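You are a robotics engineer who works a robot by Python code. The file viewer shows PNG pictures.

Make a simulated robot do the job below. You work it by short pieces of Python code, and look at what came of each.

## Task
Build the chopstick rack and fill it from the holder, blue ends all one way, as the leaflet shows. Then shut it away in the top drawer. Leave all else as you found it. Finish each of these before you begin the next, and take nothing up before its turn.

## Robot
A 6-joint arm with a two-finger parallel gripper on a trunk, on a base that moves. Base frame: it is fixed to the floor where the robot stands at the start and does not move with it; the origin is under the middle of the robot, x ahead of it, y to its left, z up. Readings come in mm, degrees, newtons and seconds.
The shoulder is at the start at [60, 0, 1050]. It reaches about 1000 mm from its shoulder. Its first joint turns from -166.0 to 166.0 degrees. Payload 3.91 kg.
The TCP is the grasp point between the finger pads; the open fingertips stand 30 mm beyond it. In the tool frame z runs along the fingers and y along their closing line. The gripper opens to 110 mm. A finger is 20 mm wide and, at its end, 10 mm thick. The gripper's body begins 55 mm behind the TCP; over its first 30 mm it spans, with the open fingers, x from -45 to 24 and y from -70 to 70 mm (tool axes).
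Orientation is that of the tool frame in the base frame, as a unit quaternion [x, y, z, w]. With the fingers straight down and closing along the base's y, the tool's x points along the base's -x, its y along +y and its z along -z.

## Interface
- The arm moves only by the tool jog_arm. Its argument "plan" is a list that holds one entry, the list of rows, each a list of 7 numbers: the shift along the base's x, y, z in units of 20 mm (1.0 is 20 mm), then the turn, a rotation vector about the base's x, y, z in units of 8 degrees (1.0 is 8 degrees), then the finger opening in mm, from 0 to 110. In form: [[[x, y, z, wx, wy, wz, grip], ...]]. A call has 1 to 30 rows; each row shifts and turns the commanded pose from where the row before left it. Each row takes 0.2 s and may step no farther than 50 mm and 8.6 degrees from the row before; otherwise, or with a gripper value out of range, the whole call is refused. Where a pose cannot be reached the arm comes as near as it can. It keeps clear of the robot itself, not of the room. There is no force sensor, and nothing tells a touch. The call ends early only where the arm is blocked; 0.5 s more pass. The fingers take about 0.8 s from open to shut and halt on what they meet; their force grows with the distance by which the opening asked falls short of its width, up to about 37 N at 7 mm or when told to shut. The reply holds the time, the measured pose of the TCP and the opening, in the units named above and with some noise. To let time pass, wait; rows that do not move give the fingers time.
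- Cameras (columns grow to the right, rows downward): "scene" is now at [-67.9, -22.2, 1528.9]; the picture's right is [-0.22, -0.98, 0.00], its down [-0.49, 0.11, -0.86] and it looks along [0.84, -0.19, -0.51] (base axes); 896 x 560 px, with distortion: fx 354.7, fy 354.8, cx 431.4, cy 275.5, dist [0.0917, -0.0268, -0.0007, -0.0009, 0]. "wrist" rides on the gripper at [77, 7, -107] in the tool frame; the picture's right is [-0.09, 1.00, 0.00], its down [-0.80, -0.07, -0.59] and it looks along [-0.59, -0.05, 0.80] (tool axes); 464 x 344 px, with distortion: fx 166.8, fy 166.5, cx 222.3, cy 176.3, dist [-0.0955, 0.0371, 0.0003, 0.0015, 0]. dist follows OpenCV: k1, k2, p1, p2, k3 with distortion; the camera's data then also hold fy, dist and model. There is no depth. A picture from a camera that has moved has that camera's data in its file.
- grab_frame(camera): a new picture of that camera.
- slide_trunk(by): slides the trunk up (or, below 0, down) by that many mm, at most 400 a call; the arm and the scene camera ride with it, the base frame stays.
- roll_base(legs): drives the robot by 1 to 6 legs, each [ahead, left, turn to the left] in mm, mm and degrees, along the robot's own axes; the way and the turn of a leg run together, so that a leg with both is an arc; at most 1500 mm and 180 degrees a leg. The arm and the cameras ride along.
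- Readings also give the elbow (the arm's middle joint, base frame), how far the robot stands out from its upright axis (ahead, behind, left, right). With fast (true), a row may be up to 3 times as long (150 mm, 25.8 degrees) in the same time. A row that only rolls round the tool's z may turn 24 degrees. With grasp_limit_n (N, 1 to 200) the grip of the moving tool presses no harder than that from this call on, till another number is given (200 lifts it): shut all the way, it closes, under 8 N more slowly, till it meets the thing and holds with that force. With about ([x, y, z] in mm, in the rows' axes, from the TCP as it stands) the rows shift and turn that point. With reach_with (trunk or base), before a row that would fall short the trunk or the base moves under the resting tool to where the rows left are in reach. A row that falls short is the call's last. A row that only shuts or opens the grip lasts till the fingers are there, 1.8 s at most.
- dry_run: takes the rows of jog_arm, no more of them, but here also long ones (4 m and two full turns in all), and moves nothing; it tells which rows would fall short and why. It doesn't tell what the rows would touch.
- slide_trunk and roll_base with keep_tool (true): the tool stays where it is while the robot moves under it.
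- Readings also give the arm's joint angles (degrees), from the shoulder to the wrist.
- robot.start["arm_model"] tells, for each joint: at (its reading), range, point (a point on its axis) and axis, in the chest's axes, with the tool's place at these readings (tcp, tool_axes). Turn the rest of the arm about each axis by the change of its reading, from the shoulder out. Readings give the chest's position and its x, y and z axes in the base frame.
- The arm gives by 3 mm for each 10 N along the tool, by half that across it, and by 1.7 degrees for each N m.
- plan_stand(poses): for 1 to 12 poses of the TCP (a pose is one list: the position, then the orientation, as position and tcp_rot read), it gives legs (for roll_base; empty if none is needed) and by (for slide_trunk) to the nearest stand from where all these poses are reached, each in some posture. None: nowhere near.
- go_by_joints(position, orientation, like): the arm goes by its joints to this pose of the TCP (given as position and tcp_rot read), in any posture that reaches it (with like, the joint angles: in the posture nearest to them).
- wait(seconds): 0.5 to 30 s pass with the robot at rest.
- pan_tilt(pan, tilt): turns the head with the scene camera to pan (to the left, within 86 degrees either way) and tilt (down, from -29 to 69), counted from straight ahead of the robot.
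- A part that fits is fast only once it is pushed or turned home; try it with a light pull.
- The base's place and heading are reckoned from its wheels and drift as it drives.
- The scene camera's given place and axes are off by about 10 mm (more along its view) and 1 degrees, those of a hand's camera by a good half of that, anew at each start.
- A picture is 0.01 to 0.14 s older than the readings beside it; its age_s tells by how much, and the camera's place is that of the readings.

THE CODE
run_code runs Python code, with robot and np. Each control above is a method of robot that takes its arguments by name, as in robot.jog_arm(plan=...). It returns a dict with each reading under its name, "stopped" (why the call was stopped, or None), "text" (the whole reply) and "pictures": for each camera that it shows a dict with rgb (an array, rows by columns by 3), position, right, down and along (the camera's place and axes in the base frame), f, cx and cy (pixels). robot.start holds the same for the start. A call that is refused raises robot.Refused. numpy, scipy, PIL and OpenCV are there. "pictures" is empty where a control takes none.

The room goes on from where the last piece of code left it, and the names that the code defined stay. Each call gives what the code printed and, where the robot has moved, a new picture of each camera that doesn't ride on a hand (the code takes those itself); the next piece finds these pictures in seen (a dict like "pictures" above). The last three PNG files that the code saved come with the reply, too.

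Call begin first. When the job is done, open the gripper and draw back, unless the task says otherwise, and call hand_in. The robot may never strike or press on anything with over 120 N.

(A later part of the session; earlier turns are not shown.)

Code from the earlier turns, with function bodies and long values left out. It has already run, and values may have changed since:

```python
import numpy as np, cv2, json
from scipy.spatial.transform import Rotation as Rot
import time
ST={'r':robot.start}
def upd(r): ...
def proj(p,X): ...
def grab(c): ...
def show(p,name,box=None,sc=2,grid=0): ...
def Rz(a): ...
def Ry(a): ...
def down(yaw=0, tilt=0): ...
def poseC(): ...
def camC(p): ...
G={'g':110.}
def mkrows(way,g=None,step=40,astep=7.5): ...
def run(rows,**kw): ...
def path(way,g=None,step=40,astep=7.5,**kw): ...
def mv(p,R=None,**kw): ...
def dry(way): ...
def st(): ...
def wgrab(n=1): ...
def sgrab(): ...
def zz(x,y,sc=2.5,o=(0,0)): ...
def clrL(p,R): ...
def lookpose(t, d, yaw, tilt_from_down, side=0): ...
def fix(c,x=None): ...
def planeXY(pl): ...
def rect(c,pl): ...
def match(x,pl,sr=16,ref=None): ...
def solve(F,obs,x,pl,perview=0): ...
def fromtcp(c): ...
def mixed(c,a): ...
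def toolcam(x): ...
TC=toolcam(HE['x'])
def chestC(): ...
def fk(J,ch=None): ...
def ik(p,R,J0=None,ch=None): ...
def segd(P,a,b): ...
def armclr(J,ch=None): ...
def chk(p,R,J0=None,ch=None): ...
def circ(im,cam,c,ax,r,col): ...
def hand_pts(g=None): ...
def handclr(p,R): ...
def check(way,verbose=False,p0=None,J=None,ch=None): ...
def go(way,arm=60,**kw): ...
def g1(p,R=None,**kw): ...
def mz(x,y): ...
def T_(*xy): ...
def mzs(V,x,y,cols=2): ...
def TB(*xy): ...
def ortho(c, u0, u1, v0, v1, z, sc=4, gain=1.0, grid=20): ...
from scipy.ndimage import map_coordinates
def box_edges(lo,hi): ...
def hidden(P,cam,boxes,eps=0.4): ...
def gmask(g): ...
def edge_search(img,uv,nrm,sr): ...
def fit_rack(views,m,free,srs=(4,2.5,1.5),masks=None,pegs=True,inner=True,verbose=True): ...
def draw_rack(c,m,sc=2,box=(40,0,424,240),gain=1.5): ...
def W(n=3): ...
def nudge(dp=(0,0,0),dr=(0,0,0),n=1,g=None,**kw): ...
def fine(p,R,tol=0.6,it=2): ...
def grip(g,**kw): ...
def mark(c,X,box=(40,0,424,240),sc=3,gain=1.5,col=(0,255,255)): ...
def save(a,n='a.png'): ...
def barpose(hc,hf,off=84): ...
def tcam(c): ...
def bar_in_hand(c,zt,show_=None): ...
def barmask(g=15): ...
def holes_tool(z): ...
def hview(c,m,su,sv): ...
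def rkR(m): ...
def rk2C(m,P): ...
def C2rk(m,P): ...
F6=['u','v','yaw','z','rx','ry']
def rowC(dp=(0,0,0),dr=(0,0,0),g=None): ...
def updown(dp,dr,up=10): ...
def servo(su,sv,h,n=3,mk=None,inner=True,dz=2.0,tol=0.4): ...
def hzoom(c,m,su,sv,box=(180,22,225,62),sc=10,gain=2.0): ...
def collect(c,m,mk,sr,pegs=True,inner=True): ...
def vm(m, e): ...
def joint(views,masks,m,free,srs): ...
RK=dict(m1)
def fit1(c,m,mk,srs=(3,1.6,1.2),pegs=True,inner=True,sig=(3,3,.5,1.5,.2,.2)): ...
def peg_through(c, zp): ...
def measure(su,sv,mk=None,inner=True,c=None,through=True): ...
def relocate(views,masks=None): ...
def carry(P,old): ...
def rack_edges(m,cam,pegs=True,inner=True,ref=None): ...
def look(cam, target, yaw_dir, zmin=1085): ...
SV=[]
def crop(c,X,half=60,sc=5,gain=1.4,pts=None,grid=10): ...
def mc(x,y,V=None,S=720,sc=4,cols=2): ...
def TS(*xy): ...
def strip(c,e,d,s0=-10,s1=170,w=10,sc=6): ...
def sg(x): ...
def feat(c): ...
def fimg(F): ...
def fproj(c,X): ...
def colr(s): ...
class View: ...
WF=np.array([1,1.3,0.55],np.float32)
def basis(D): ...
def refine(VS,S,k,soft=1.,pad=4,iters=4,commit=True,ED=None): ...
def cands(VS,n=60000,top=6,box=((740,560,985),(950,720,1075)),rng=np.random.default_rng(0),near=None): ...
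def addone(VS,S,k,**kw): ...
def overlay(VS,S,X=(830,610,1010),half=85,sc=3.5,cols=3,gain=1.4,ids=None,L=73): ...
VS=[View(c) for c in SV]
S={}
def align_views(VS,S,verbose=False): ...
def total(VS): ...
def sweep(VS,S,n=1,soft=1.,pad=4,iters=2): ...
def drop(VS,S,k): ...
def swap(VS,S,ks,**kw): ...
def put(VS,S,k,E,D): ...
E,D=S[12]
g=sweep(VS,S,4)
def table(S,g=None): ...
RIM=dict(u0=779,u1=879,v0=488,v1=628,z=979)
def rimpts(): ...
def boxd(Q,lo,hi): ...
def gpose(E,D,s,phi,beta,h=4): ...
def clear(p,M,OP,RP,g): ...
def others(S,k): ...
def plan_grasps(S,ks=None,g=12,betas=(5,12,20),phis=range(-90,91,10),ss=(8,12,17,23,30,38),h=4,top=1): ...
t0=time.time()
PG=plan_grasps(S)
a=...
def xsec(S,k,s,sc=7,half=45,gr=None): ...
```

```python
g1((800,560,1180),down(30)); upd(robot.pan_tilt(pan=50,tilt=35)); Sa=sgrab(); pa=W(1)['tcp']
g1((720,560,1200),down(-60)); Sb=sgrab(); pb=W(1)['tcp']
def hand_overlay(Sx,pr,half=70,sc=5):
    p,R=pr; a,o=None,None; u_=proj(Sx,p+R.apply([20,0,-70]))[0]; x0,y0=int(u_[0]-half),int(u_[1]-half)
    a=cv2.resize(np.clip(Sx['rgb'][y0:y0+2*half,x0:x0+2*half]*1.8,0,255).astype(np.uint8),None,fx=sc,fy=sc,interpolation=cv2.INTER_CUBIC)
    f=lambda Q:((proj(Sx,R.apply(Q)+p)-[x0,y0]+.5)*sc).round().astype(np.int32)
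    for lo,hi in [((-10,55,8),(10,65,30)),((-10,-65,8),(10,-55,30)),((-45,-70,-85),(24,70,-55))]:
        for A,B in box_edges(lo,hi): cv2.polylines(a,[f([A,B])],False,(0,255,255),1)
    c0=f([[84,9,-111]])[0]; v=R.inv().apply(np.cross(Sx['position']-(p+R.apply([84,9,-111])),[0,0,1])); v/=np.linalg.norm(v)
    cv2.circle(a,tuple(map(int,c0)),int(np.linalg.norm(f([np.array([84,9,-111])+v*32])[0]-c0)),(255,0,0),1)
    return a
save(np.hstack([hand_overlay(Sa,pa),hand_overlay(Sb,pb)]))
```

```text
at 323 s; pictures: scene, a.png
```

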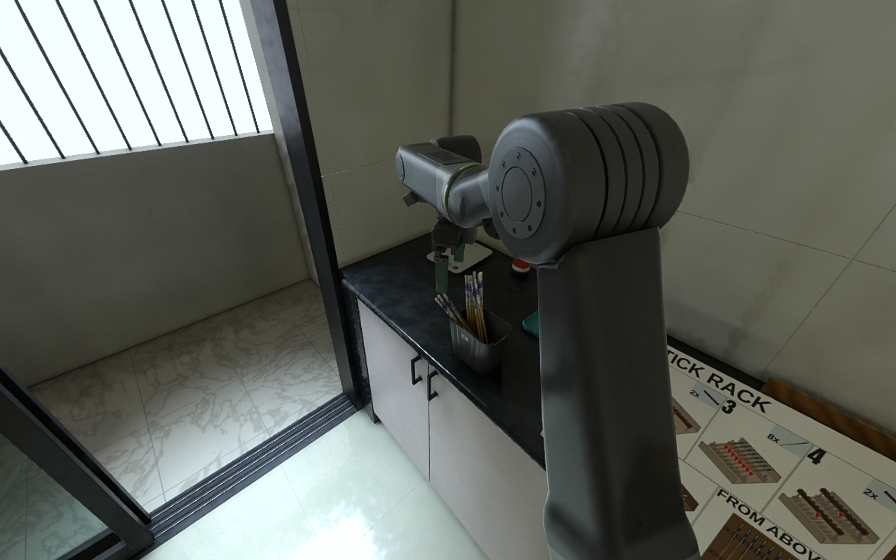

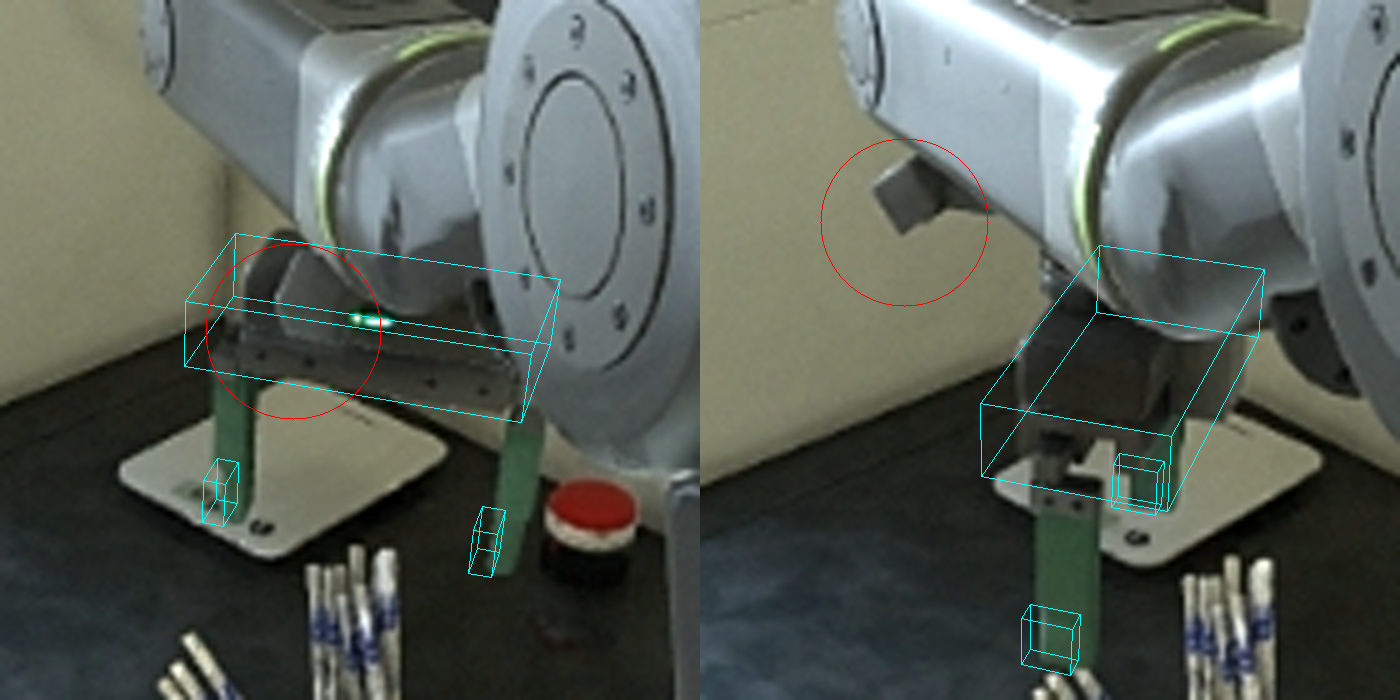

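```python
def clear(p,M,OP,RP,g):
    Q=(OP-p)@M; Qr=(RP-p)@M; w=g/2+10
    f=min(boxd(Q,(-10,-w,5),(10,w,30)).min(),boxd(Q,(-10,-w-8,-55),(10,w+8,9)).min())-3.5 if len(Q) else 99
    fr=min(boxd(Qr,(-10,-w,5),(10,w,30)).min(),boxd(Qr,(-10,-w-8,-55),(10,w+8,9)).min())
    A=np.vstack([Q,Qr])
    b=min(boxd(A,(-45,-66,-85),(24,66,-55)).min(),boxd(A,(-48,-66,-260),(40,66,-85)).min(),np.linalg.norm(A-[84,8,-116],axis=1).min()-25)-2
    return f,fr,b
def plan_grasps(S,ks=None,g=12,betas=(0,6,12,20),phis=range(-100,101,10),ss=(10,15,21,28,36),h=3,top=1,bmin=8):
    RP=rimpts(); out=[]
    for k in ks or S:
        E,D=S[k]; OP=others(S,k); L=[]
        for s in ss:
            for ph in phis:
                for be in betas:
                    p,M=gpose(E,D,s,ph,be,h); f,fr,b=clear(p,M,OP,RP,g)
                    if b<bmin or fr<5: continue
                    sc=min(f,3)+0.1*min(f,10)-0.008*abs(ph)-0.0002*ph*ph+0.05*min(b,25)-0.25*max(0,14-s)-0.05*abs(be-10)
                    L.append((round(float(sc),2),k,s,ph,be,round(float(f),1),round(b)))
        L.sort(reverse=True); out+=L[:top]
    out.sort(reverse=True); return out
def chT(z):
    cp,cR_=chestC(); return (np.array([cp[0],cp[1],z]),cR_)
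def kin(p,M):
    o=[]
    for z in(1120,970,820):
        J,e=ik(p,Rot.from_matrix(M),[-55,40,0,70,0,50,0],chT(z)); o.append((z,J[[0,1,3,4,5,6]].round().astype(int).tolist(),round(e)))
    return o
PG=plan_grasps(S,ks=[1,6,13,3,0,5,7],top=3)
for a in PG[:14]:
    p,M=gpose(*S[a[1]],*a[2:5],3); print(a,'z',M[:,2].round(2),kin(p,M))
```

```text
(1.18, 1, 36, -10, 6, 0.2, 24) z [-0.36  0.7  -0.62] [(1120, [-50, 54, 63, 61, 57, -92], 0), (970, [-51, 42, 58, 53, 65, -75], 0), (820, [-51, 37, 44, 48, 78, -59], 0)]
(0.53, 1, 28, -10, 6, -0.3, 24) z [-0.36  0.7  -0.62] [(1120, [-50, 54, 63, 60, 57, -91], 0), (970, [-51, 42, 57, 53, 65, -74], 0), (820, [-51, 37, 43, 47, 78, -58], 0)]
(0.5, 1, 36, -10, 0, -0.1, 24) z [-0.34  0.64 -0.69] [(1120, [-52, 53, 62, 53, 57, -84], 0), (970, [-52, 43, 56, 46, 67, -70], 0), (820, [-53, 38, 40, 42, 82, -55], 0)]
(-0.94, 5, 15, -20, 0, -1.3, 51) z [ 0.23  0.82 -0.53] [(1120, [-48, 48, 72, 77, 23, -77], 0), (970, [-52, 36, 67, 45, 29, -41], 0), (820, [-53, 30, 54, 28, 43, -20], 0)]
(-1.45, 5, 21, -20, 0, -1.8, 47) z [ 0.23  0.82 -0.53] [(1120, [-48, 48, 72, 79, 23, -79], 0), (970, [-52, 36, 68, 46, 28, -42], 0), (820, [-53, 30, 56, 29, 42, -21], 0)]
(-1.5, 5, 15, -30, 0, -1.7, 48) z [ 0.07  0.87 -0.49] [(1120, [-45, 50, 68, 79, 36, -80], 0), (970, [-47, 38, 63, 58, 41, -54], 0), (820, [-48, 32, 50, 43, 52, -32], 0)]
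(-1.62, 7, 15, 90, 0, 0.7, 9) z [ 0.79 -0.62 -0.  ] [(1120, [-74, 100, 2, -85, 110, 60], 5), (970, [-74, 90, 2, -89, 111, 48], 2), (820, [-74, 79, 2, -94, 107, 37], 20)]
(-1.64, 7, 15, 100, 0, 0.9, 14) z [ 0.7  -0.71  0.12] [(1120, [-74, 102, 2, -91, 114, 59], 26), (970, [-73, 92, 2, -96, 114, 47], 20), (820, [-73, 81, 2, -102, 109, 36], 34)]
(-1.69, 7, 21, 100, 0, 0.8, 14) z [ 0.7  -0.71  0.12] [(1120, [-74, 103, 2, -90, 114, 59], 24), (970, [-73, 92, 2, -96, 115, 48], 17), (820, [-73, 82, 2, -101, 110, 36], 30)]
(-1.87, 0, 36, 30, 0, -2.0, 26) z [ 0.73  0.4  -0.56] [(1120, [-61, 51, 91, -117, 29, 116], 0), (970, [-65, 38, 86, -80, 29, 78], 0), (820, [-69, 31, 70, -50, 42, 43], 0)]
(-2.0, 6, 36, 0, 6, -2.4, 16) z [-0.21  0.74 -0.64] [(1120, [-52, 53, 65, 60, 46, -93], 0), (970, [-53, 42, 60, 49, 55, -75], 0), (820, [-54, 36, 46, 41, 68, -58], 0)]
(-2.1, 0, 28, 30, 0, -2.2, 26) z [ 0.73  0.4  -0.56] [(1120, [-61, 51, 90, -115, 28, 114], 0), (970, [-66, 38, 85, -78, 30, 75], 0), (820, [-69, 31, 68, -49, 43, 42], 0)]
(-2.21, 0, 36, 30, 6, -2.4, 21) z [ 0.75  0.46 -0.48] [(1120, [-59, 52, 93, -133, 33, 130], 0), (970, [-62, 38, 90, -102, 27, 97], 0), (820, [-67, 29, 76, -62, 35, 55], 0)]
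(-2.25, 6, 28, 0, 6, -2.6, 16) z [-0.21  0.74 -0.64] [(1120, [-53, 53, 64, 60, 46, -91], 0), (970, [-54, 42, 59, 48, 55, -73], 0), (820, [-54, 36, 45, 41, 69, -57], 0)]
at 323 s; pictures: none, as the robot has not moved
```

```python
def obst_clr(way,S,g,skip=None):
    p,R=poseC(); OP=others(S,skip); RP=rimpts(); w=[99,99,99]
    for p1,R1 in way:
        p1=np.array(p1,float); rv=(R1*R.inv()).as_rotvec(); n=int(max(np.linalg.norm(p1-p)/10,np.degrees(np.linalg.norm(rv))/4))+1
        for t in np.arange(1,n+1)/n: w=np.minimum(w,clear(p+(p1-p)*t,(Rot.from_rotvec(rv*t)*R).as_matrix(),OP,RP,g))
        p,R=p1,R1
    return np.round(w,1)
def goS(way,fmin=8,**kw):
    w=obst_clr(way,S,max(G['g'],kw.get('g') or 0))
    if w[0]<fmin or w[1]<5 or w[2]<6: raise Exception(f'near sticks {w}')
    return go(way,**kw)
def align_one(V,S,n=3):
    tot=np.zeros(3)
    for i in range(n):
        for k in S: V.set(k,*S[k])
        P=V.full()[0].reshape(344,464,3); F=V.F.reshape(344,464,3); w=V.w.reshape(344,464,1)*WF; sgm=2.0 if i==0 else 1.0
        Pb=cv2.GaussianBlur(P,(0,0),sgm);Fb=cv2.GaussianBlur(F,(0,0),sgm); gy,gx=np.gradient(Pb,axis=(0,1)); r=(Fb-Pb)*w; gx=gx*w;gy=gy*w
        H=np.array([[(gx*gx).sum(),(gx*gy).sum()],[(gx*gy).sum(),(gy*gy).sum()]])+np.eye(2)*2
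        d=-np.linalg.solve(H,[(gx*r).sum(),(gy*r).sum()])
        X=np.mean([E+D*35 for E,D in S.values() if np.linalg.norm(E-V.c['tcp'][0])<110] or [E for E,D in S.values()],0); c=V.c; v=X-c['position']; v/=np.linalg.norm(v); e1,e2=basis(v)
        Jm=np.stack([fproj(c,X+e)[0]-fproj(c,X)[0] for e in(e1,e2)],1); a=np.linalg.solve(Jm,d); s_=-(a[0]*e1+a[1]*e2); tot+=s_
        V.c=dict(c); V.c['position']=c['position']+s_; V.c['tcp']=(c['tcp'][0]+s_,c['tcp'][1]); V.o=np.array(V.c['position'])
    for k in S: V.set(k,*S[k])
    return tot
def inhand(c,E,D):
    p,R=c['tcp']; e=R.inv().apply(E-p); d=R.inv().apply(D); t=-e[0]/d[0]; q=e+t*d
    return dict(s=round(t,1),y=round(q[1],2),z=round(q[2],1),yaw=round(np.degrees(np.arcsin(d[1])),1),beta=round(np.degrees(np.arctan2(d[2],d[0])),1))
def hv(V,S,k,box=(150,20,290,230),sc=3.5):
    a=mark(V.c,[],box=box,sc=sc,gain=1.5)
    for j,(E,D) in S.items():
        uv=(fproj(V.c,E+np.array([0,23.5,40,73])[:,None]*D)[0]-box[:2]+.5)*sc; P=uv.round().astype(np.int32); col=(255,0,0) if j==k else (0,255,0)
        for q in P: cv2.circle(a,tuple(map(int,q)),2,col,-1)
        cv2.putText(a,str(j),tuple(map(int,P[0]+[-6,16])),0,0.45,(255,60,255),1)
    return a
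PK={}
def hover(k,s,ph,be,h=3,g=12,back=22,via=None):
    p,M=gpose(*S[k],s,ph,be,h); R=Rot.from_matrix(M); z=M[:,2]; PK.update(k=k,s=s,ph=ph,be=be,h=h,p=p,R=R,back=back)
    p0,R0_=poseC(); hi=p-z*60; hi[2]=max(hi[2]+40,1125)
    way=(via or [])+[(hi,R),(p-z*55,R)]
    goS(way,g=g); goS([(p-z*back,R)],step=12,fmin=4); upd(robot.wait(seconds=0.5))
    return recheck()
def recheck():
    V=View(W(4)); sh=align_one(V,S); PK['V']=V; ih=inhand(V.c,*S[PK['k']]); print('shift',sh.round(1),ih); st()
    return V
grip(12)
V=hover(1,30,-10,6,via=[((760,560,1190),down(40))])
save(hv(V,S,1))
```

```text
shift [0.2 0.3 1.1] {'s': np.float64(29.0), 'y': np.float64(0.12), 'z': np.float64(48.9), 'yaw': np.float64(-0.1), 'beta': np.float64(-6.1)}
t 333.1 C [ 811.2  603.3 1044.1] z [-0.357  0.704 -0.614] y [-0.924 -0.36   0.125] grip 12.0 J [-48.9, 52.0, 0.0, 64.1, 60.0, 58.2, -91.1] elb [ 673.  272. 1427.]
at 333 s; pictures: scene, a.png
```

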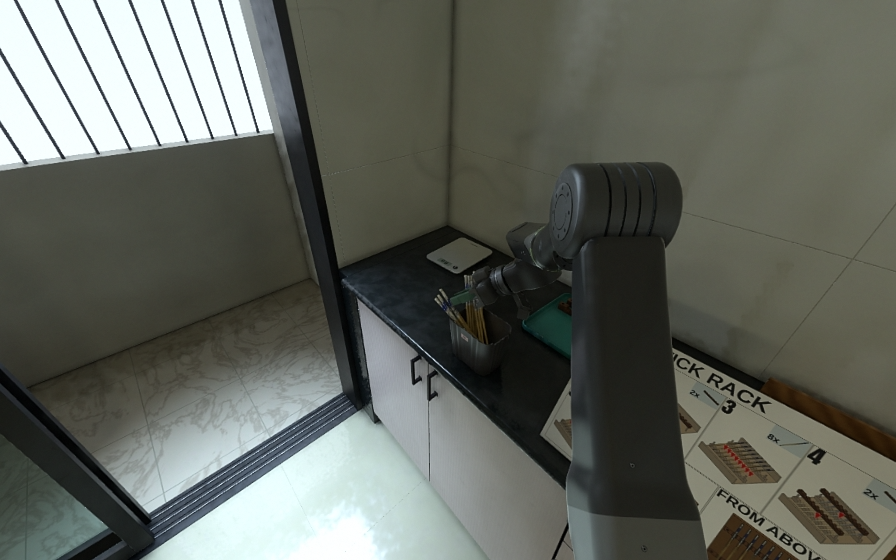

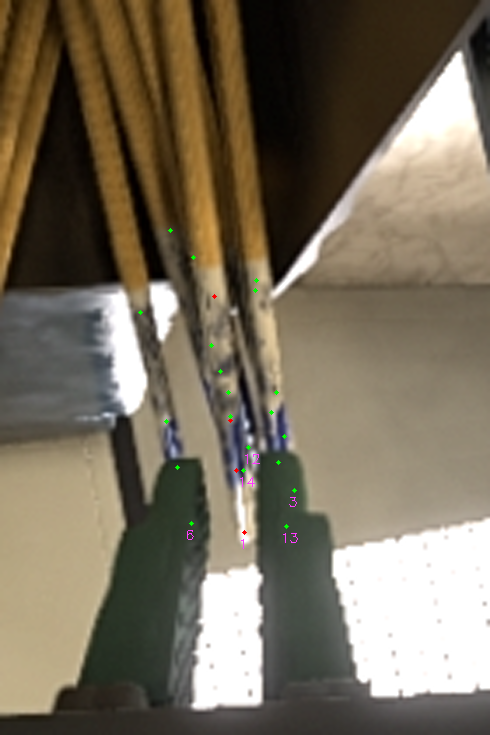

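```python
CP=[23.5,40,73]
def colr(s):
    b=sg((s-CP[0])/1.0)*sg((CP[1]-s)/1.0); o=sg((s-CP[2])/1.0)
    return np.stack([(1-b)*(1-o)*(0.97-0.12*sg((s-40)/2)),b*0.85,o*0.9],-1)
# the wall and floor are also whitish: in side views trust only pixels whose ray ends on the counter or in the holder
def bgmask(V):
    t=(853-V.o[2])/np.minimum(V.R[:,2],-1e-3); X=V.o+V.R*t[:,None]
    ok=(X[:,0]>722)&(X[:,0]<1290)&(X[:,1]<930)&(X[:,1]>330)&(V.R[:,2]<-0.05)
    t2=(975-V.o[2])/np.minimum(V.R[:,2],-1e-3); X2=V.o+V.R*t2[:,None]
    ok|=(X2[:,0]>RIM['u0'])&(X2[:,0]<RIM['u1'])&(X2[:,1]>RIM['v0'])&(X2[:,1]<RIM['v1'])&(V.R[:,2]<-0.05)
    return ok
_Vi=View.__init__
def _Vi2(s,c): _Vi(s,c); s.w=s.w*bgmask(s)
View.__init__=_Vi2
VH=View(V.c); VS2=VS+[VH]
S_=dict(S); t0=time.time()
for cp_ in ([23.5,40,73],[24.5,42,76],[25,43,78.5],[26,44,81]):
    CP[:]=cp_
    for V_ in VS2:
        for k in S: V_.set(k,*S[k])
    sweep(VS2,S,2); align_views(VS2,S); g=sweep(VS2,S,1); print(cp_,round(total(VS2)),inhand(VH.c,*S[1]),round(time.time()-t0))
save(hv(VH,S,1))
```

```text
[23.5, 40, 73] 146216 {'s': np.float64(28.0), 'y': np.float64(0.14), 'z': np.float64(49.5), 'yaw': np.float64(0.1), 'beta': np.float64(-5.5)} 7
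[24.5, 42, 76] 145725 {'s': np.float64(28.9), 'y': np.float64(0.12), 'z': np.float64(49.7), 'yaw': np.float64(-0.1), 'beta': np.float64(-4.7)} 15
[25, 43, 78.5] 145600 {'s': np.float64(29.7), 'y': np.float64(0.12), 'z': np.float64(49.7), 'yaw': np.float64(-0.2), 'beta': np.float64(-4.2)} 23
[26, 44, 81] 145733 {'s': np.float64(30.8), 'y': np.float64(0.13), 'z': np.float64(49.7), 'yaw': np.float64(-0.3), 'beta': np.float64(-3.8)} 31
at 333 s; pictures: a.png
```

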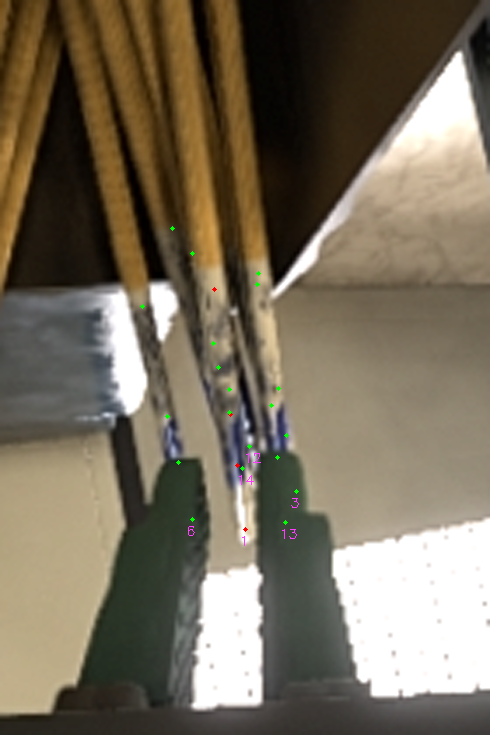

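```python
CP[:]=[25,43,78.5]
for V_ in VS2:
    for k in S: V_.set(k,*S[k])
g=sweep(VS2,S,2); table(S,g)
def hv(V,S,k,box=(150,20,290,230),sc=3.5):
    a=mark(V.c,[],box=box,sc=sc,gain=1.5)
    for j,(E,D) in S.items():
        uv=(fproj(V.c,E+np.array([0,*CP])[:,None]*D)[0]-box[:2]+.5)*sc; P=uv.round().astype(np.int32); col=(255,0,0) if j==k else (0,255,0)
        for q in P: cv2.circle(a,tuple(map(int,q)),2,col,-1)
        cv2.putText(a,str(j),tuple(map(int,P[0]+[-6,16])),0,0.45,(255,60,255),1)
    return a
def advance(V,dy=0,h=None):
    ih=inhand(V.c,*S[PK['k']]); h=PK['h'] if h is None else h; R=V.c['tcp'][1]
    d=R.apply([PK['s']-ih['s'],ih['y']-0.25+dy,ih['z']-(30-h)]); lat=R.apply([0,ih['y']-0.25+dy,0])
    n=max(2,int(np.linalg.norm(d)/4)); rows=[rowC(lat+(d-lat)/n)]+[rowC((d-lat)/n)]*(n-1); run(rows); upd(robot.wait(seconds=0.5))
    return recheck()
V2=advance(VH,dy=-0.3)
save(hv(V2,S,1))
```

```text
0 [ 884.   635.  1045.7] az 67 el 51 tip [825. 496. 859.] 1152
1 [ 788.1  658.1 1036.7] az 104 el 47 tip [827. 499. 861.] 1195
2 [ 890.8  663.9 1036.4] az 51 el 45 tip [784. 530. 868.] 1081
3 [ 767.5  660.5 1026.6] az 112 el 39 tip [838. 488. 875.] 443
4 [ 886.1  648.3 1029.3] az 59 el 42 tip [793. 496. 869.] 1432
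5 [ 902.8  632.3 1061.8] az 51 el 56 tip [818. 528. 863.] 370
6 [ 799.5  678.2 1028.8] az 106 el 45 tip [847. 515. 860.] 1193
7 [ 885.9  669.9 1038.2] az 52 el 48 tip [787. 542. 861.] 1219
8 [ 897.3  660.3 1037.2] az 51 el 42 tip [785. 521. 877.] 491
9 [ 890.8  638.  1032. ] az 57 el 45 tip [798. 496. 863.] 1034
10 [ 901.8  655.6 1050.9] az 58 el 49 tip [819. 522. 869.] 436
11 [ 908.9  642.3 1048.9] az 48 el 48 tip [803. 524. 869.] 168
12 [ 779.5  663.7 1009.3] az 118 el 37 tip [870. 494. 866.] 230
13 [ 774.4  658.1 1036.8] az 106 el 51 tip [816. 513. 850.] 297
14 [ 782.1  666.9 1015.8] az 111 el 36 tip [851. 487. 873.] 149
15 [ 904.9  636.1 1057.7] az 52 el 56 tip [822. 530. 859.] 62
shift [0.2 0.7 4.6] {'s': np.float64(27.8), 'y': np.float64(1.71), 'z': np.float64(29.5), 'yaw': np.float64(-0.2), 'beta': np.float64(-4.2)}
t 334.9 C [ 805.7  618.8 1030. ] z [-0.357  0.704 -0.614] y [-0.924 -0.36   0.125] grip 12.0 J [-50.3, 53.9, 0.0, 62.9, 60.6, 56.7, -91.0] elb [ 678.  285. 1420.]
at 335 s; pictures: scene, a.png
```

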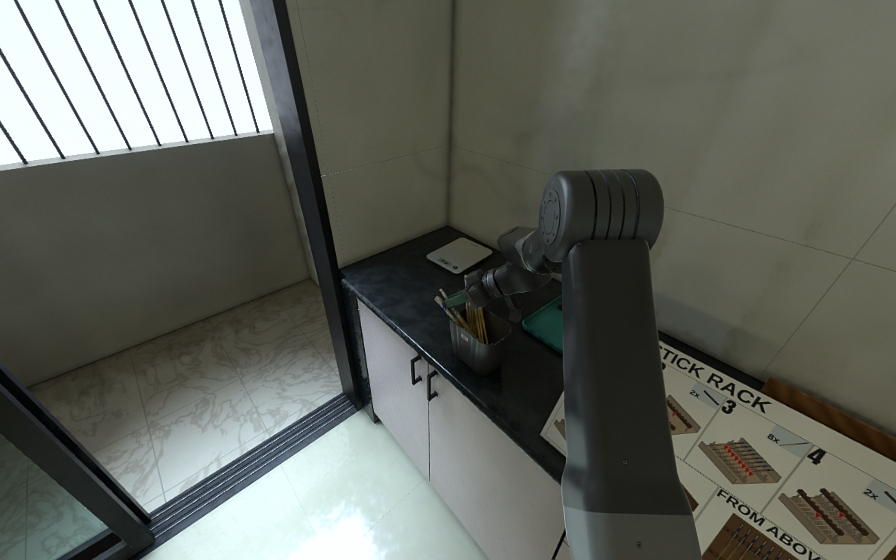

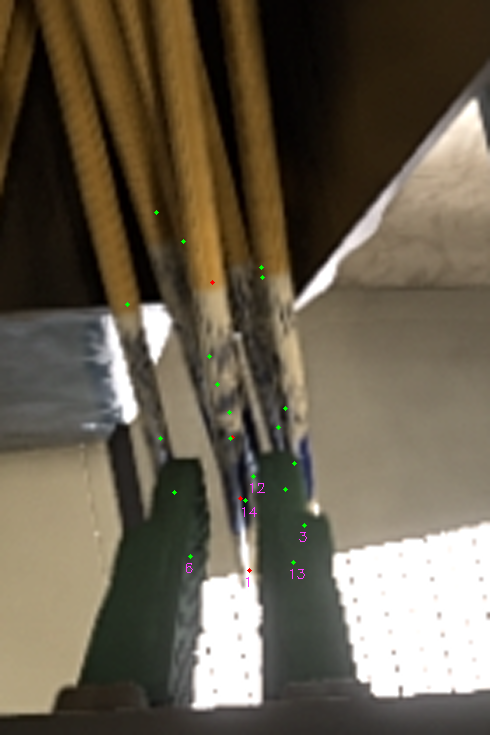

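```python
print(inhand(V2.c['raw'] if False else W(1),*S[1]))
print('grip',grip(0,grasp_limit_n=22)); c=W(4); save(mark(c,[],box=(150,20,290,230),sc=3.5))
```

```text
{'s': np.float64(31.8), 'y': np.float64(1.86), 'z': np.float64(26.9), 'yaw': np.float64(-0.2), 'beta': np.float64(-4.2)}
grip 5.7
at 336 s; pictures: scene, a.png
```

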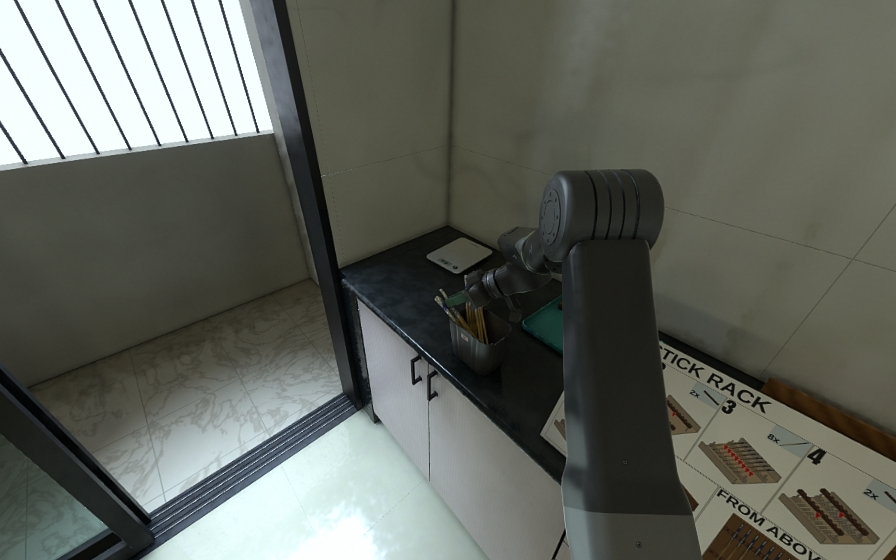

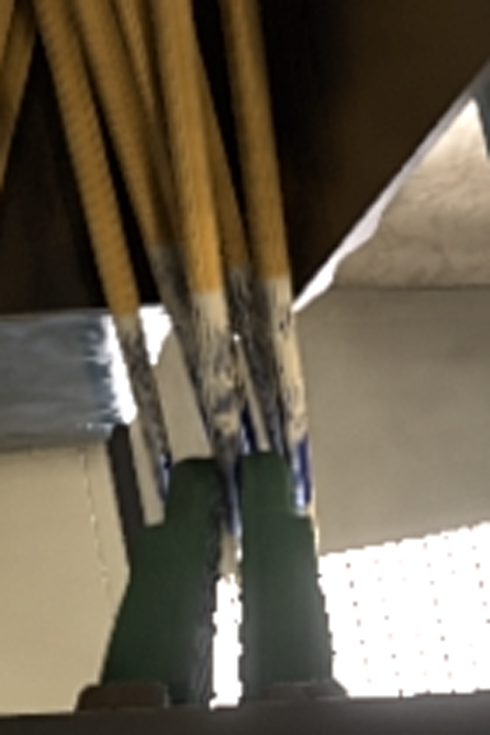

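```python
def extract(L1=40,L2=150):
    E,D=S[PK['k']]; p,R=poseC(); Z=[]
    print(check([(p-D*(L1+L2),R)]))
    nudge(-D*L1,n=max(1,int(L1/7))); c=W(2); Z.append(mark(c,[],box=(130,0,310,230),sc=3)); print('grip',ST['r']['grip_width'])
    nudge(-D*L2,n=int(L2/12)); upd(robot.wait(seconds=0.5)); c=W(2); Z.append(mark(c,[],box=(130,0,310,230),sc=3)); print('grip',ST['r']['grip_width'])
    return Z,c
Z,c=extract(); save(np.hstack(Z)); st()
Sx=sgrab(); show(Sx,'b.png',(370,210,550,390),5,20)
```

```text
(array([213., 126., 370., 184.]), np.float64(0.0))
grip 5.7
grip 5.7
t 341.0 C [ 773.5  743.9 1169.9] z [-0.36   0.7   -0.616] y [-0.923 -0.363  0.127] grip 5.7 J [-60.2, 53.6, 0.0, 39.8, 48.5, 62.7, -62.3] elb [ 633.  318. 1419.]
at 341 s; pictures: scene, a.png, b.png
```

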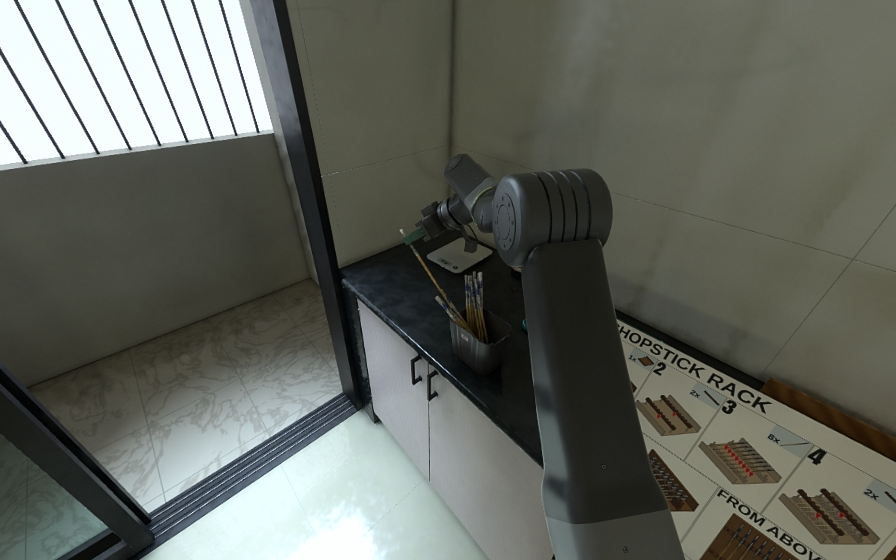

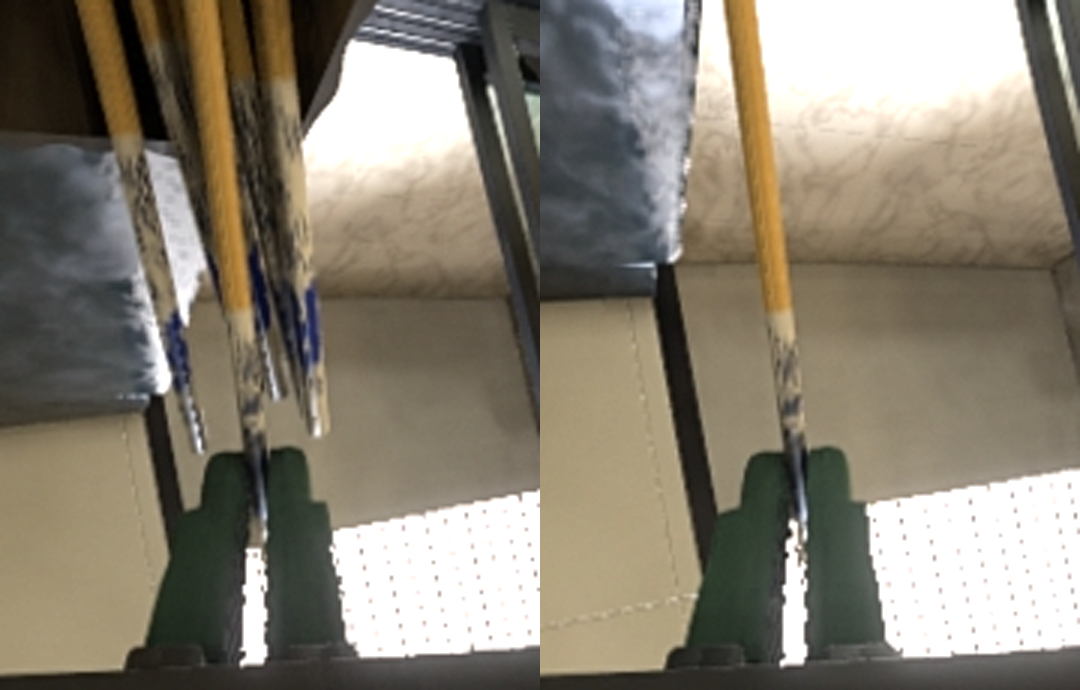

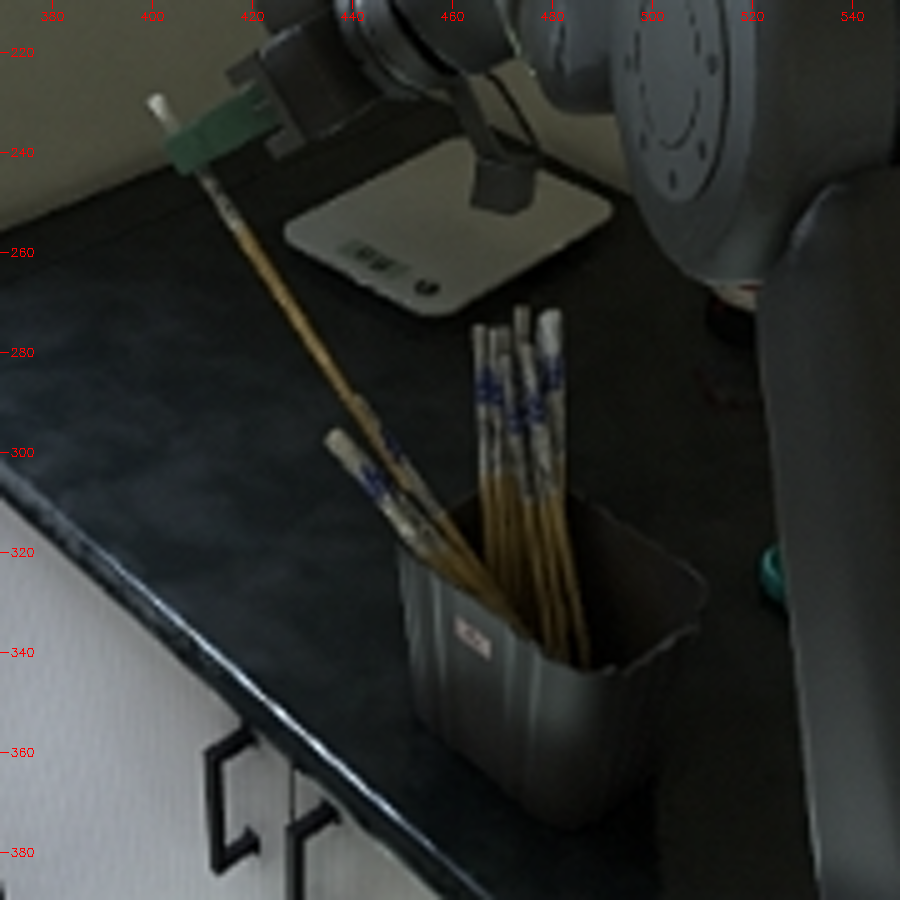

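```python
def SG(n=3):
    p=grab('scene'); q=camC(p); q['rgb']=np.mean([p['rgb'].astype(float)]+[grab('scene')['rgb'].astype(float) for _ in range(n-1)],0).round().astype(np.uint8); return q
SCO={'d':np.array([3.4,-0.8])}
def side(Sx,pr,sc=4,x0=-60,x1=240,z0=-40,z1=70):
    p,R=pr; X,Z=np.meshgrid(x0+(np.arange(int((x1-x0)*sc))+.5)/sc,z0+(np.arange(int((z1-z0)*sc))+.5)/sc)
    P=R.apply(np.stack([X,0*X,Z],-1).reshape(-1,3))+p; uv=(fproj(Sx,P)[0]+SCO['d']).reshape(*X.shape,2).astype(np.float32)
    im=cv2.remap(Sx['rgb'],uv[...,0],uv[...,1],cv2.INTER_CUBIC).astype(float)
    warm=im[...,0]-im[...,2]; rid=cv2.GaussianBlur(warm,(0,0),1.5*sc)-cv2.GaussianBlur(warm,(0,0),5*sc)
    xs=np.arange(70,190,2.); best=(-1e9,)
    for za in np.arange(10,45,0.5):
        for be in np.arange(-32,12,0.5):
            s_=map_coordinates(rid,[(za+xs*np.tan(np.radians(be))-z0)*sc,(xs-x0)*sc],order=1).mean()
            if s_>best[0]: best=(s_,za,be)
    a=np.clip(im*2,0,255).astype(np.uint8); f=lambda x,z:(int((x-x0)*sc),int((z-z0)*sc))
    cv2.polylines(a,[np.array([f(-10,-30),f(-10,30),f(10,30),f(10,-30)],np.int32)],False,(0,255,255),1)
    for x in range(-40,x1,20): cv2.circle(a,f(x,best[1]+x*np.tan(np.radians(best[2]))),2,(255,0,0),-1); cv2.putText(a,str(x),(f(x,0)[0]-10,12),0,0.4,(0,255,0),1)
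    return a,np.round(best,1)
p,R=poseC(); g1(p+[20,-30,90],R,step=20); upd(robot.wait(seconds=0.5)); c=W(3); Sx=SG(); a,b=side(Sx,c['tcp']); print(b); save(a)
def wrist_line(c,beta,z0=27):
    # stick's lateral place along its length, and the x of the white/wood edge, from the wrist picture
    q=tcam(c); xs=np.arange(12,105,0.5); ys=np.arange(-12,12.01,0.25); X,Y=np.meshgrid(xs,ys,indexing='ij'); P=np.stack([X,Y,z0+X*np.tan(np.radians(beta))],-1)
    uv=fproj(q,P)[0].astype(np.float32); im=cv2.remap(c['rgb'],uv[...,0],uv[...,1],cv2.INTER_CUBIC); return im,xs,ys
im,xs,ys=wrist_line(c,-4.2); save(cv2.resize(np.rot90(im),None,fx=6,fy=3),'b.png')
```

```text
[11.5 30.  -3. ]
at 343 s; pictures: scene, a.png, b.png
```

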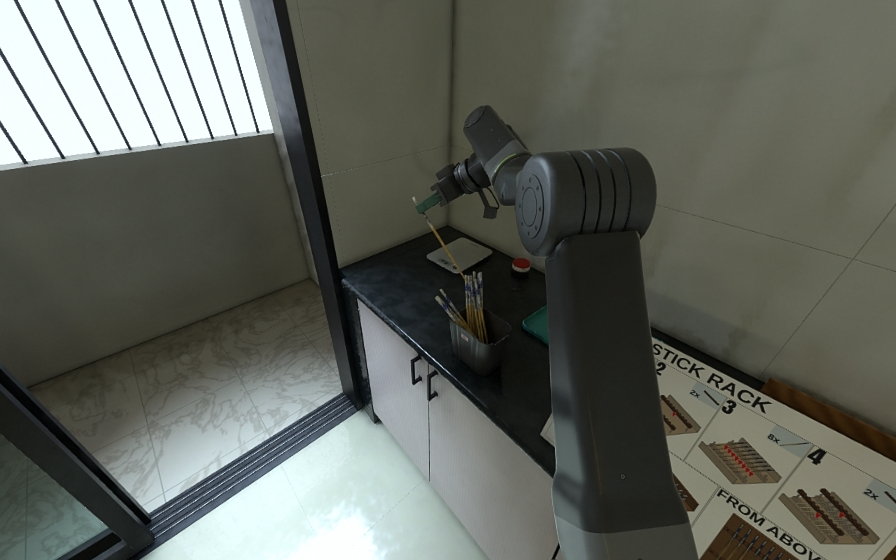

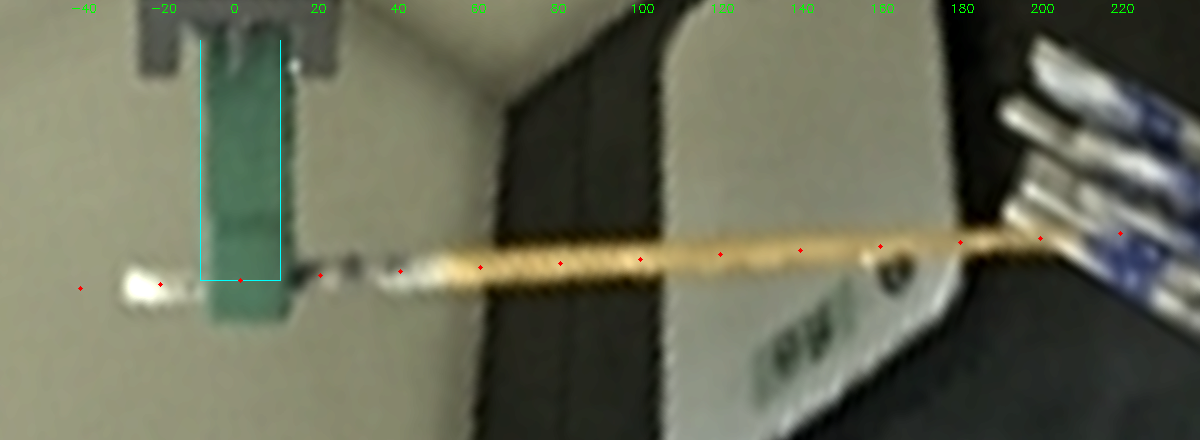

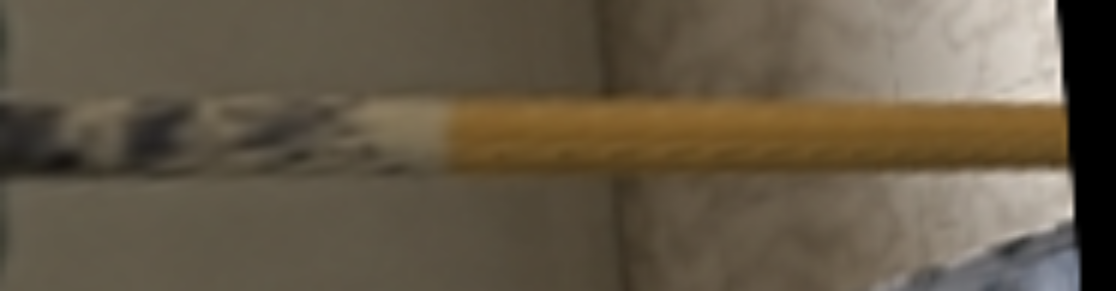

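```python
IH={}
def stick_in_hand(c,beta,z0=27):
    im,xs,ys=wrist_line(c,beta,z0); f=im.astype(float); warm=(f[...,0]-f[...,2])/(f.sum(-1)+12)
    k=(xs>70)&(xs<100); pr=warm[k].mean(0); ker=np.convolve(pr,np.ones(22)/22,'same'); j=ker.argmax(); bg=np.median(np.r_[pr[max(0,j-28):max(1,j-18)],pr[j+18:j+28]])
    w=np.clip(pr-(bg+pr[j])/2,0,None)*(np.abs(ys-ys[j])<4.5); y85=(w*ys).sum()/w.sum()
    yc=0.3+(y85-0.3)*xs/85; prof=np.array([warm[i,np.abs(ys-yc[i])<1.8].mean() for i in range(len(xs))])
    d=np.array([prof[i:i+8].mean()-prof[i-8:i].mean() if 8<=i<len(xs)-8 and prof[i:i+30].min()>0.17 else -1 for i in range(len(xs))]); xb=xs[d.argmax()]-0.25
    xb=xb-3.3*(75.5-xb)/124
    return dict(s=round(CP[2]-xb,1),psi=round(np.degrees(np.arctan((y85-0.3)/85)),2),beta=beta,z=z0,warm=round(pr[j],2),bg=round(bg,2))
_hp=hand_pts
def hand_pts(g=None):
    P=_hp(g)
    if IH.get('held'):
        x=np.arange(-IH['s'],241-IH['s'],20.); P=np.vstack([P,np.c_[x,0*x,IH['z']+x*np.tan(np.radians(IH['beta']))]])
    return P
IH.update(stick_in_hand(c,-3.5)); IH['held']=True; print(IH)
def place_pose(nv,layer,dz=1.5,m=None,extra=0.7):
    m=m or RK; b,ps=np.radians(IH['beta']),np.radians(IH['psi']); d=np.array([np.cos(b)*np.cos(ps),np.sin(ps),np.sin(b)*np.cos(ps)]); q0=np.array([0,0.3,IH['z']])
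    R=down(0,-IH['beta']); dd=R.apply(d); R=Rz(-np.degrees(np.arctan2(-dd[1],-dd[0])))*R
    R=Rz(m['yaw'])*Ry(-extra)*R
    g=rk2C(dict(m,rx=0,ry=0),(120-IH['s'],nv,0)); g[2]=871.5+21*layer+dz+150*np.tan(np.radians(extra))*0.6
    return g-R.apply(q0),R
def to_rack(nv,layer,extra=0.7):
    p,R=place_pose(nv,layer,extra=extra); p0,R0_=poseC()
    way=[((880,560,1270),down(55,25)),((1120,250,1215),down(5,12)),((1190,p[1]*0.6+30,1100),R*Rot.identity()),(p+[-3,0,60],R),(p+[0,0,22],R)]
    go(way); upd(robot.wait(seconds=0.5)); return place_check(nv,layer,extra)
def stickmask():
    m=gmask(8); x=np.array([-40,200.]); P=[(xx,y,IH['z']+xx*np.tan(np.radians(IH['beta']))) for xx in(-40,0,40,80,105) for y in(-7,7)]
    cv2.fillConvexPoly(m,cv2.convexHull(proj(TC,P).round().astype(np.int32)),0); return m
def place_check(nv,layer,extra=0.7):
    c=W(3); m=fit1(c,RK,stickmask(),sig=(1.5,1.5,.3,1.,.1,.1)); p,R=c['tcp']
    b,ps=np.radians(IH['beta']),np.radians(IH['psi']); d=R.apply([np.cos(b)*np.cos(ps),np.sin(ps),np.sin(b)*np.cos(ps)]); q=p+R.apply([0,0.3,IH['z']])
    P=C2rk(m,[q+d*(s-IH['s']) for s in(0,60,180)]); print('rack',np.round([m[k] for k in F6],1),'end u',P[0,0].round(1),'dv far/near',(P[1:,1]-nv).round(1),'z far/near',(P[1:,2]+m['z']-871.5-21*layer).round(1))
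    return c,m,P
def pview(c,m,box=(110,0,330,230),sc=3.5,layer=0):
    X=[rk2C(m,(su*60,v_,21.5+21*layer)) for su in(-1,1) for v_ in np.arange(-84,85,24)]
    return mark(c,X,box=box,sc=sc,gain=1.6)
print(chk(*place_pose(84,0),[5,70,0,40,0,60,0]))
c,m,P=to_rack(84,0); save(pview(c,m)); st()
```

```text
{'s': np.float64(29.9), 'psi': np.float64(0.22), 'beta': -3.5, 'z': 27, 'warm': np.float64(0.31), 'bg': np.float64(0.07), 'held': True}
([-3.0, 78.0, 0.0, 30.0, -0.0, 68.0, 3.0], np.float64(0.0), 81)
rack [1134.2  -66.3   -0.4  856.3   -0.     0. ] end u 120.8 dv far/near [1.5 1.3] z far/near [24.  22.6]
t 350.6 C [1223.9   18.8  923. ] z [ 0.073 -0.009 -0.997] y [ 0.004  1.    -0.009] grip 5.7 J [-4.0, 75.5, 0.0, 30.9, -0.9, 69.3, 3.7] elb [ 875.   65. 1278.]
at 351 s; pictures: scene, a.png
```

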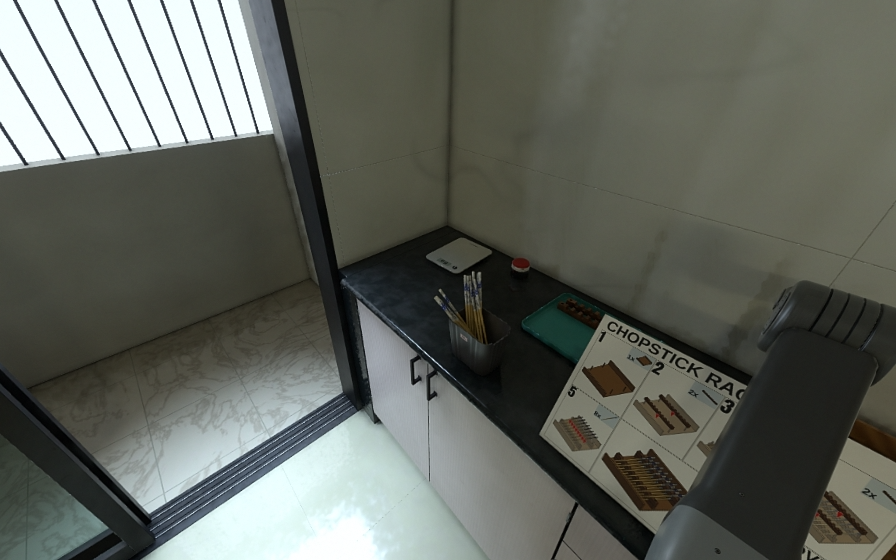

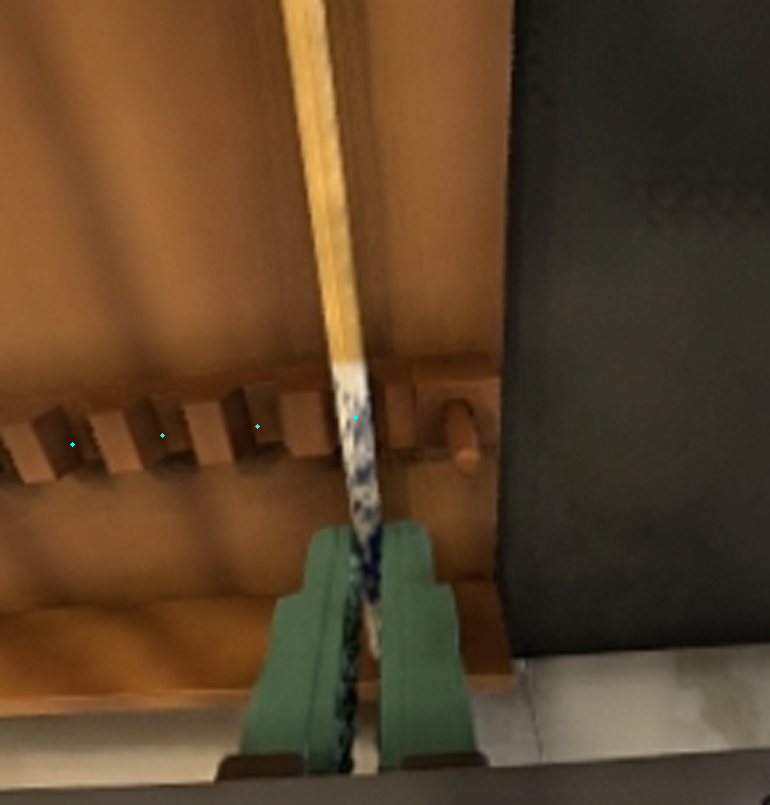

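```python
def lower(P,m,nv,layer,zf=1.2):
    e=P[1:,1]-nv; dyaw=-np.degrees((e[0]-e[1])/120); s=IH['s']; ev=e[0]+(e[0]-e[1])*(60-s)/120
    if abs(dyaw)<0.4: dyaw=0; ev=e.mean()
    dz=-(P[1,2]+m['z']-871.5-21*layer)+zf; du=120-P[0,0]
    rows=[rowC((du,-ev,dz/5),(0,0,dyaw))]+[rowC((0,0,dz/5))]*4; run(rows); upd(robot.wait(seconds=0.5))
    return place_check(nv,layer)
def release(g=13):
    grip(g); IH['held']=False; c=W(2); nudge((-4,0,45),n=5); return c
def rack_view():
    g1((1140,-66,1020),down(0),g=110); upd(robot.wait(seconds=0.5)); return W(4)
c,m,P=lower(P,m,84,0); Z=[pview(c,m,sc=3)]
c=release(); Z.append(pview(c,m,sc=3)); save(np.hstack(Z),'b.png')
c=rack_view(); save(ortho(c,990,1280,-200,70,873,3.5,1.6))
```

```text
rack [1134.5  -66.8   -0.3  856.3   -0.1    0. ] end u 119.5 dv far/near [-0.2 -0.4] z far/near [1.9 0.7]
at 358 s; pictures: scene, b.png, a.png
```

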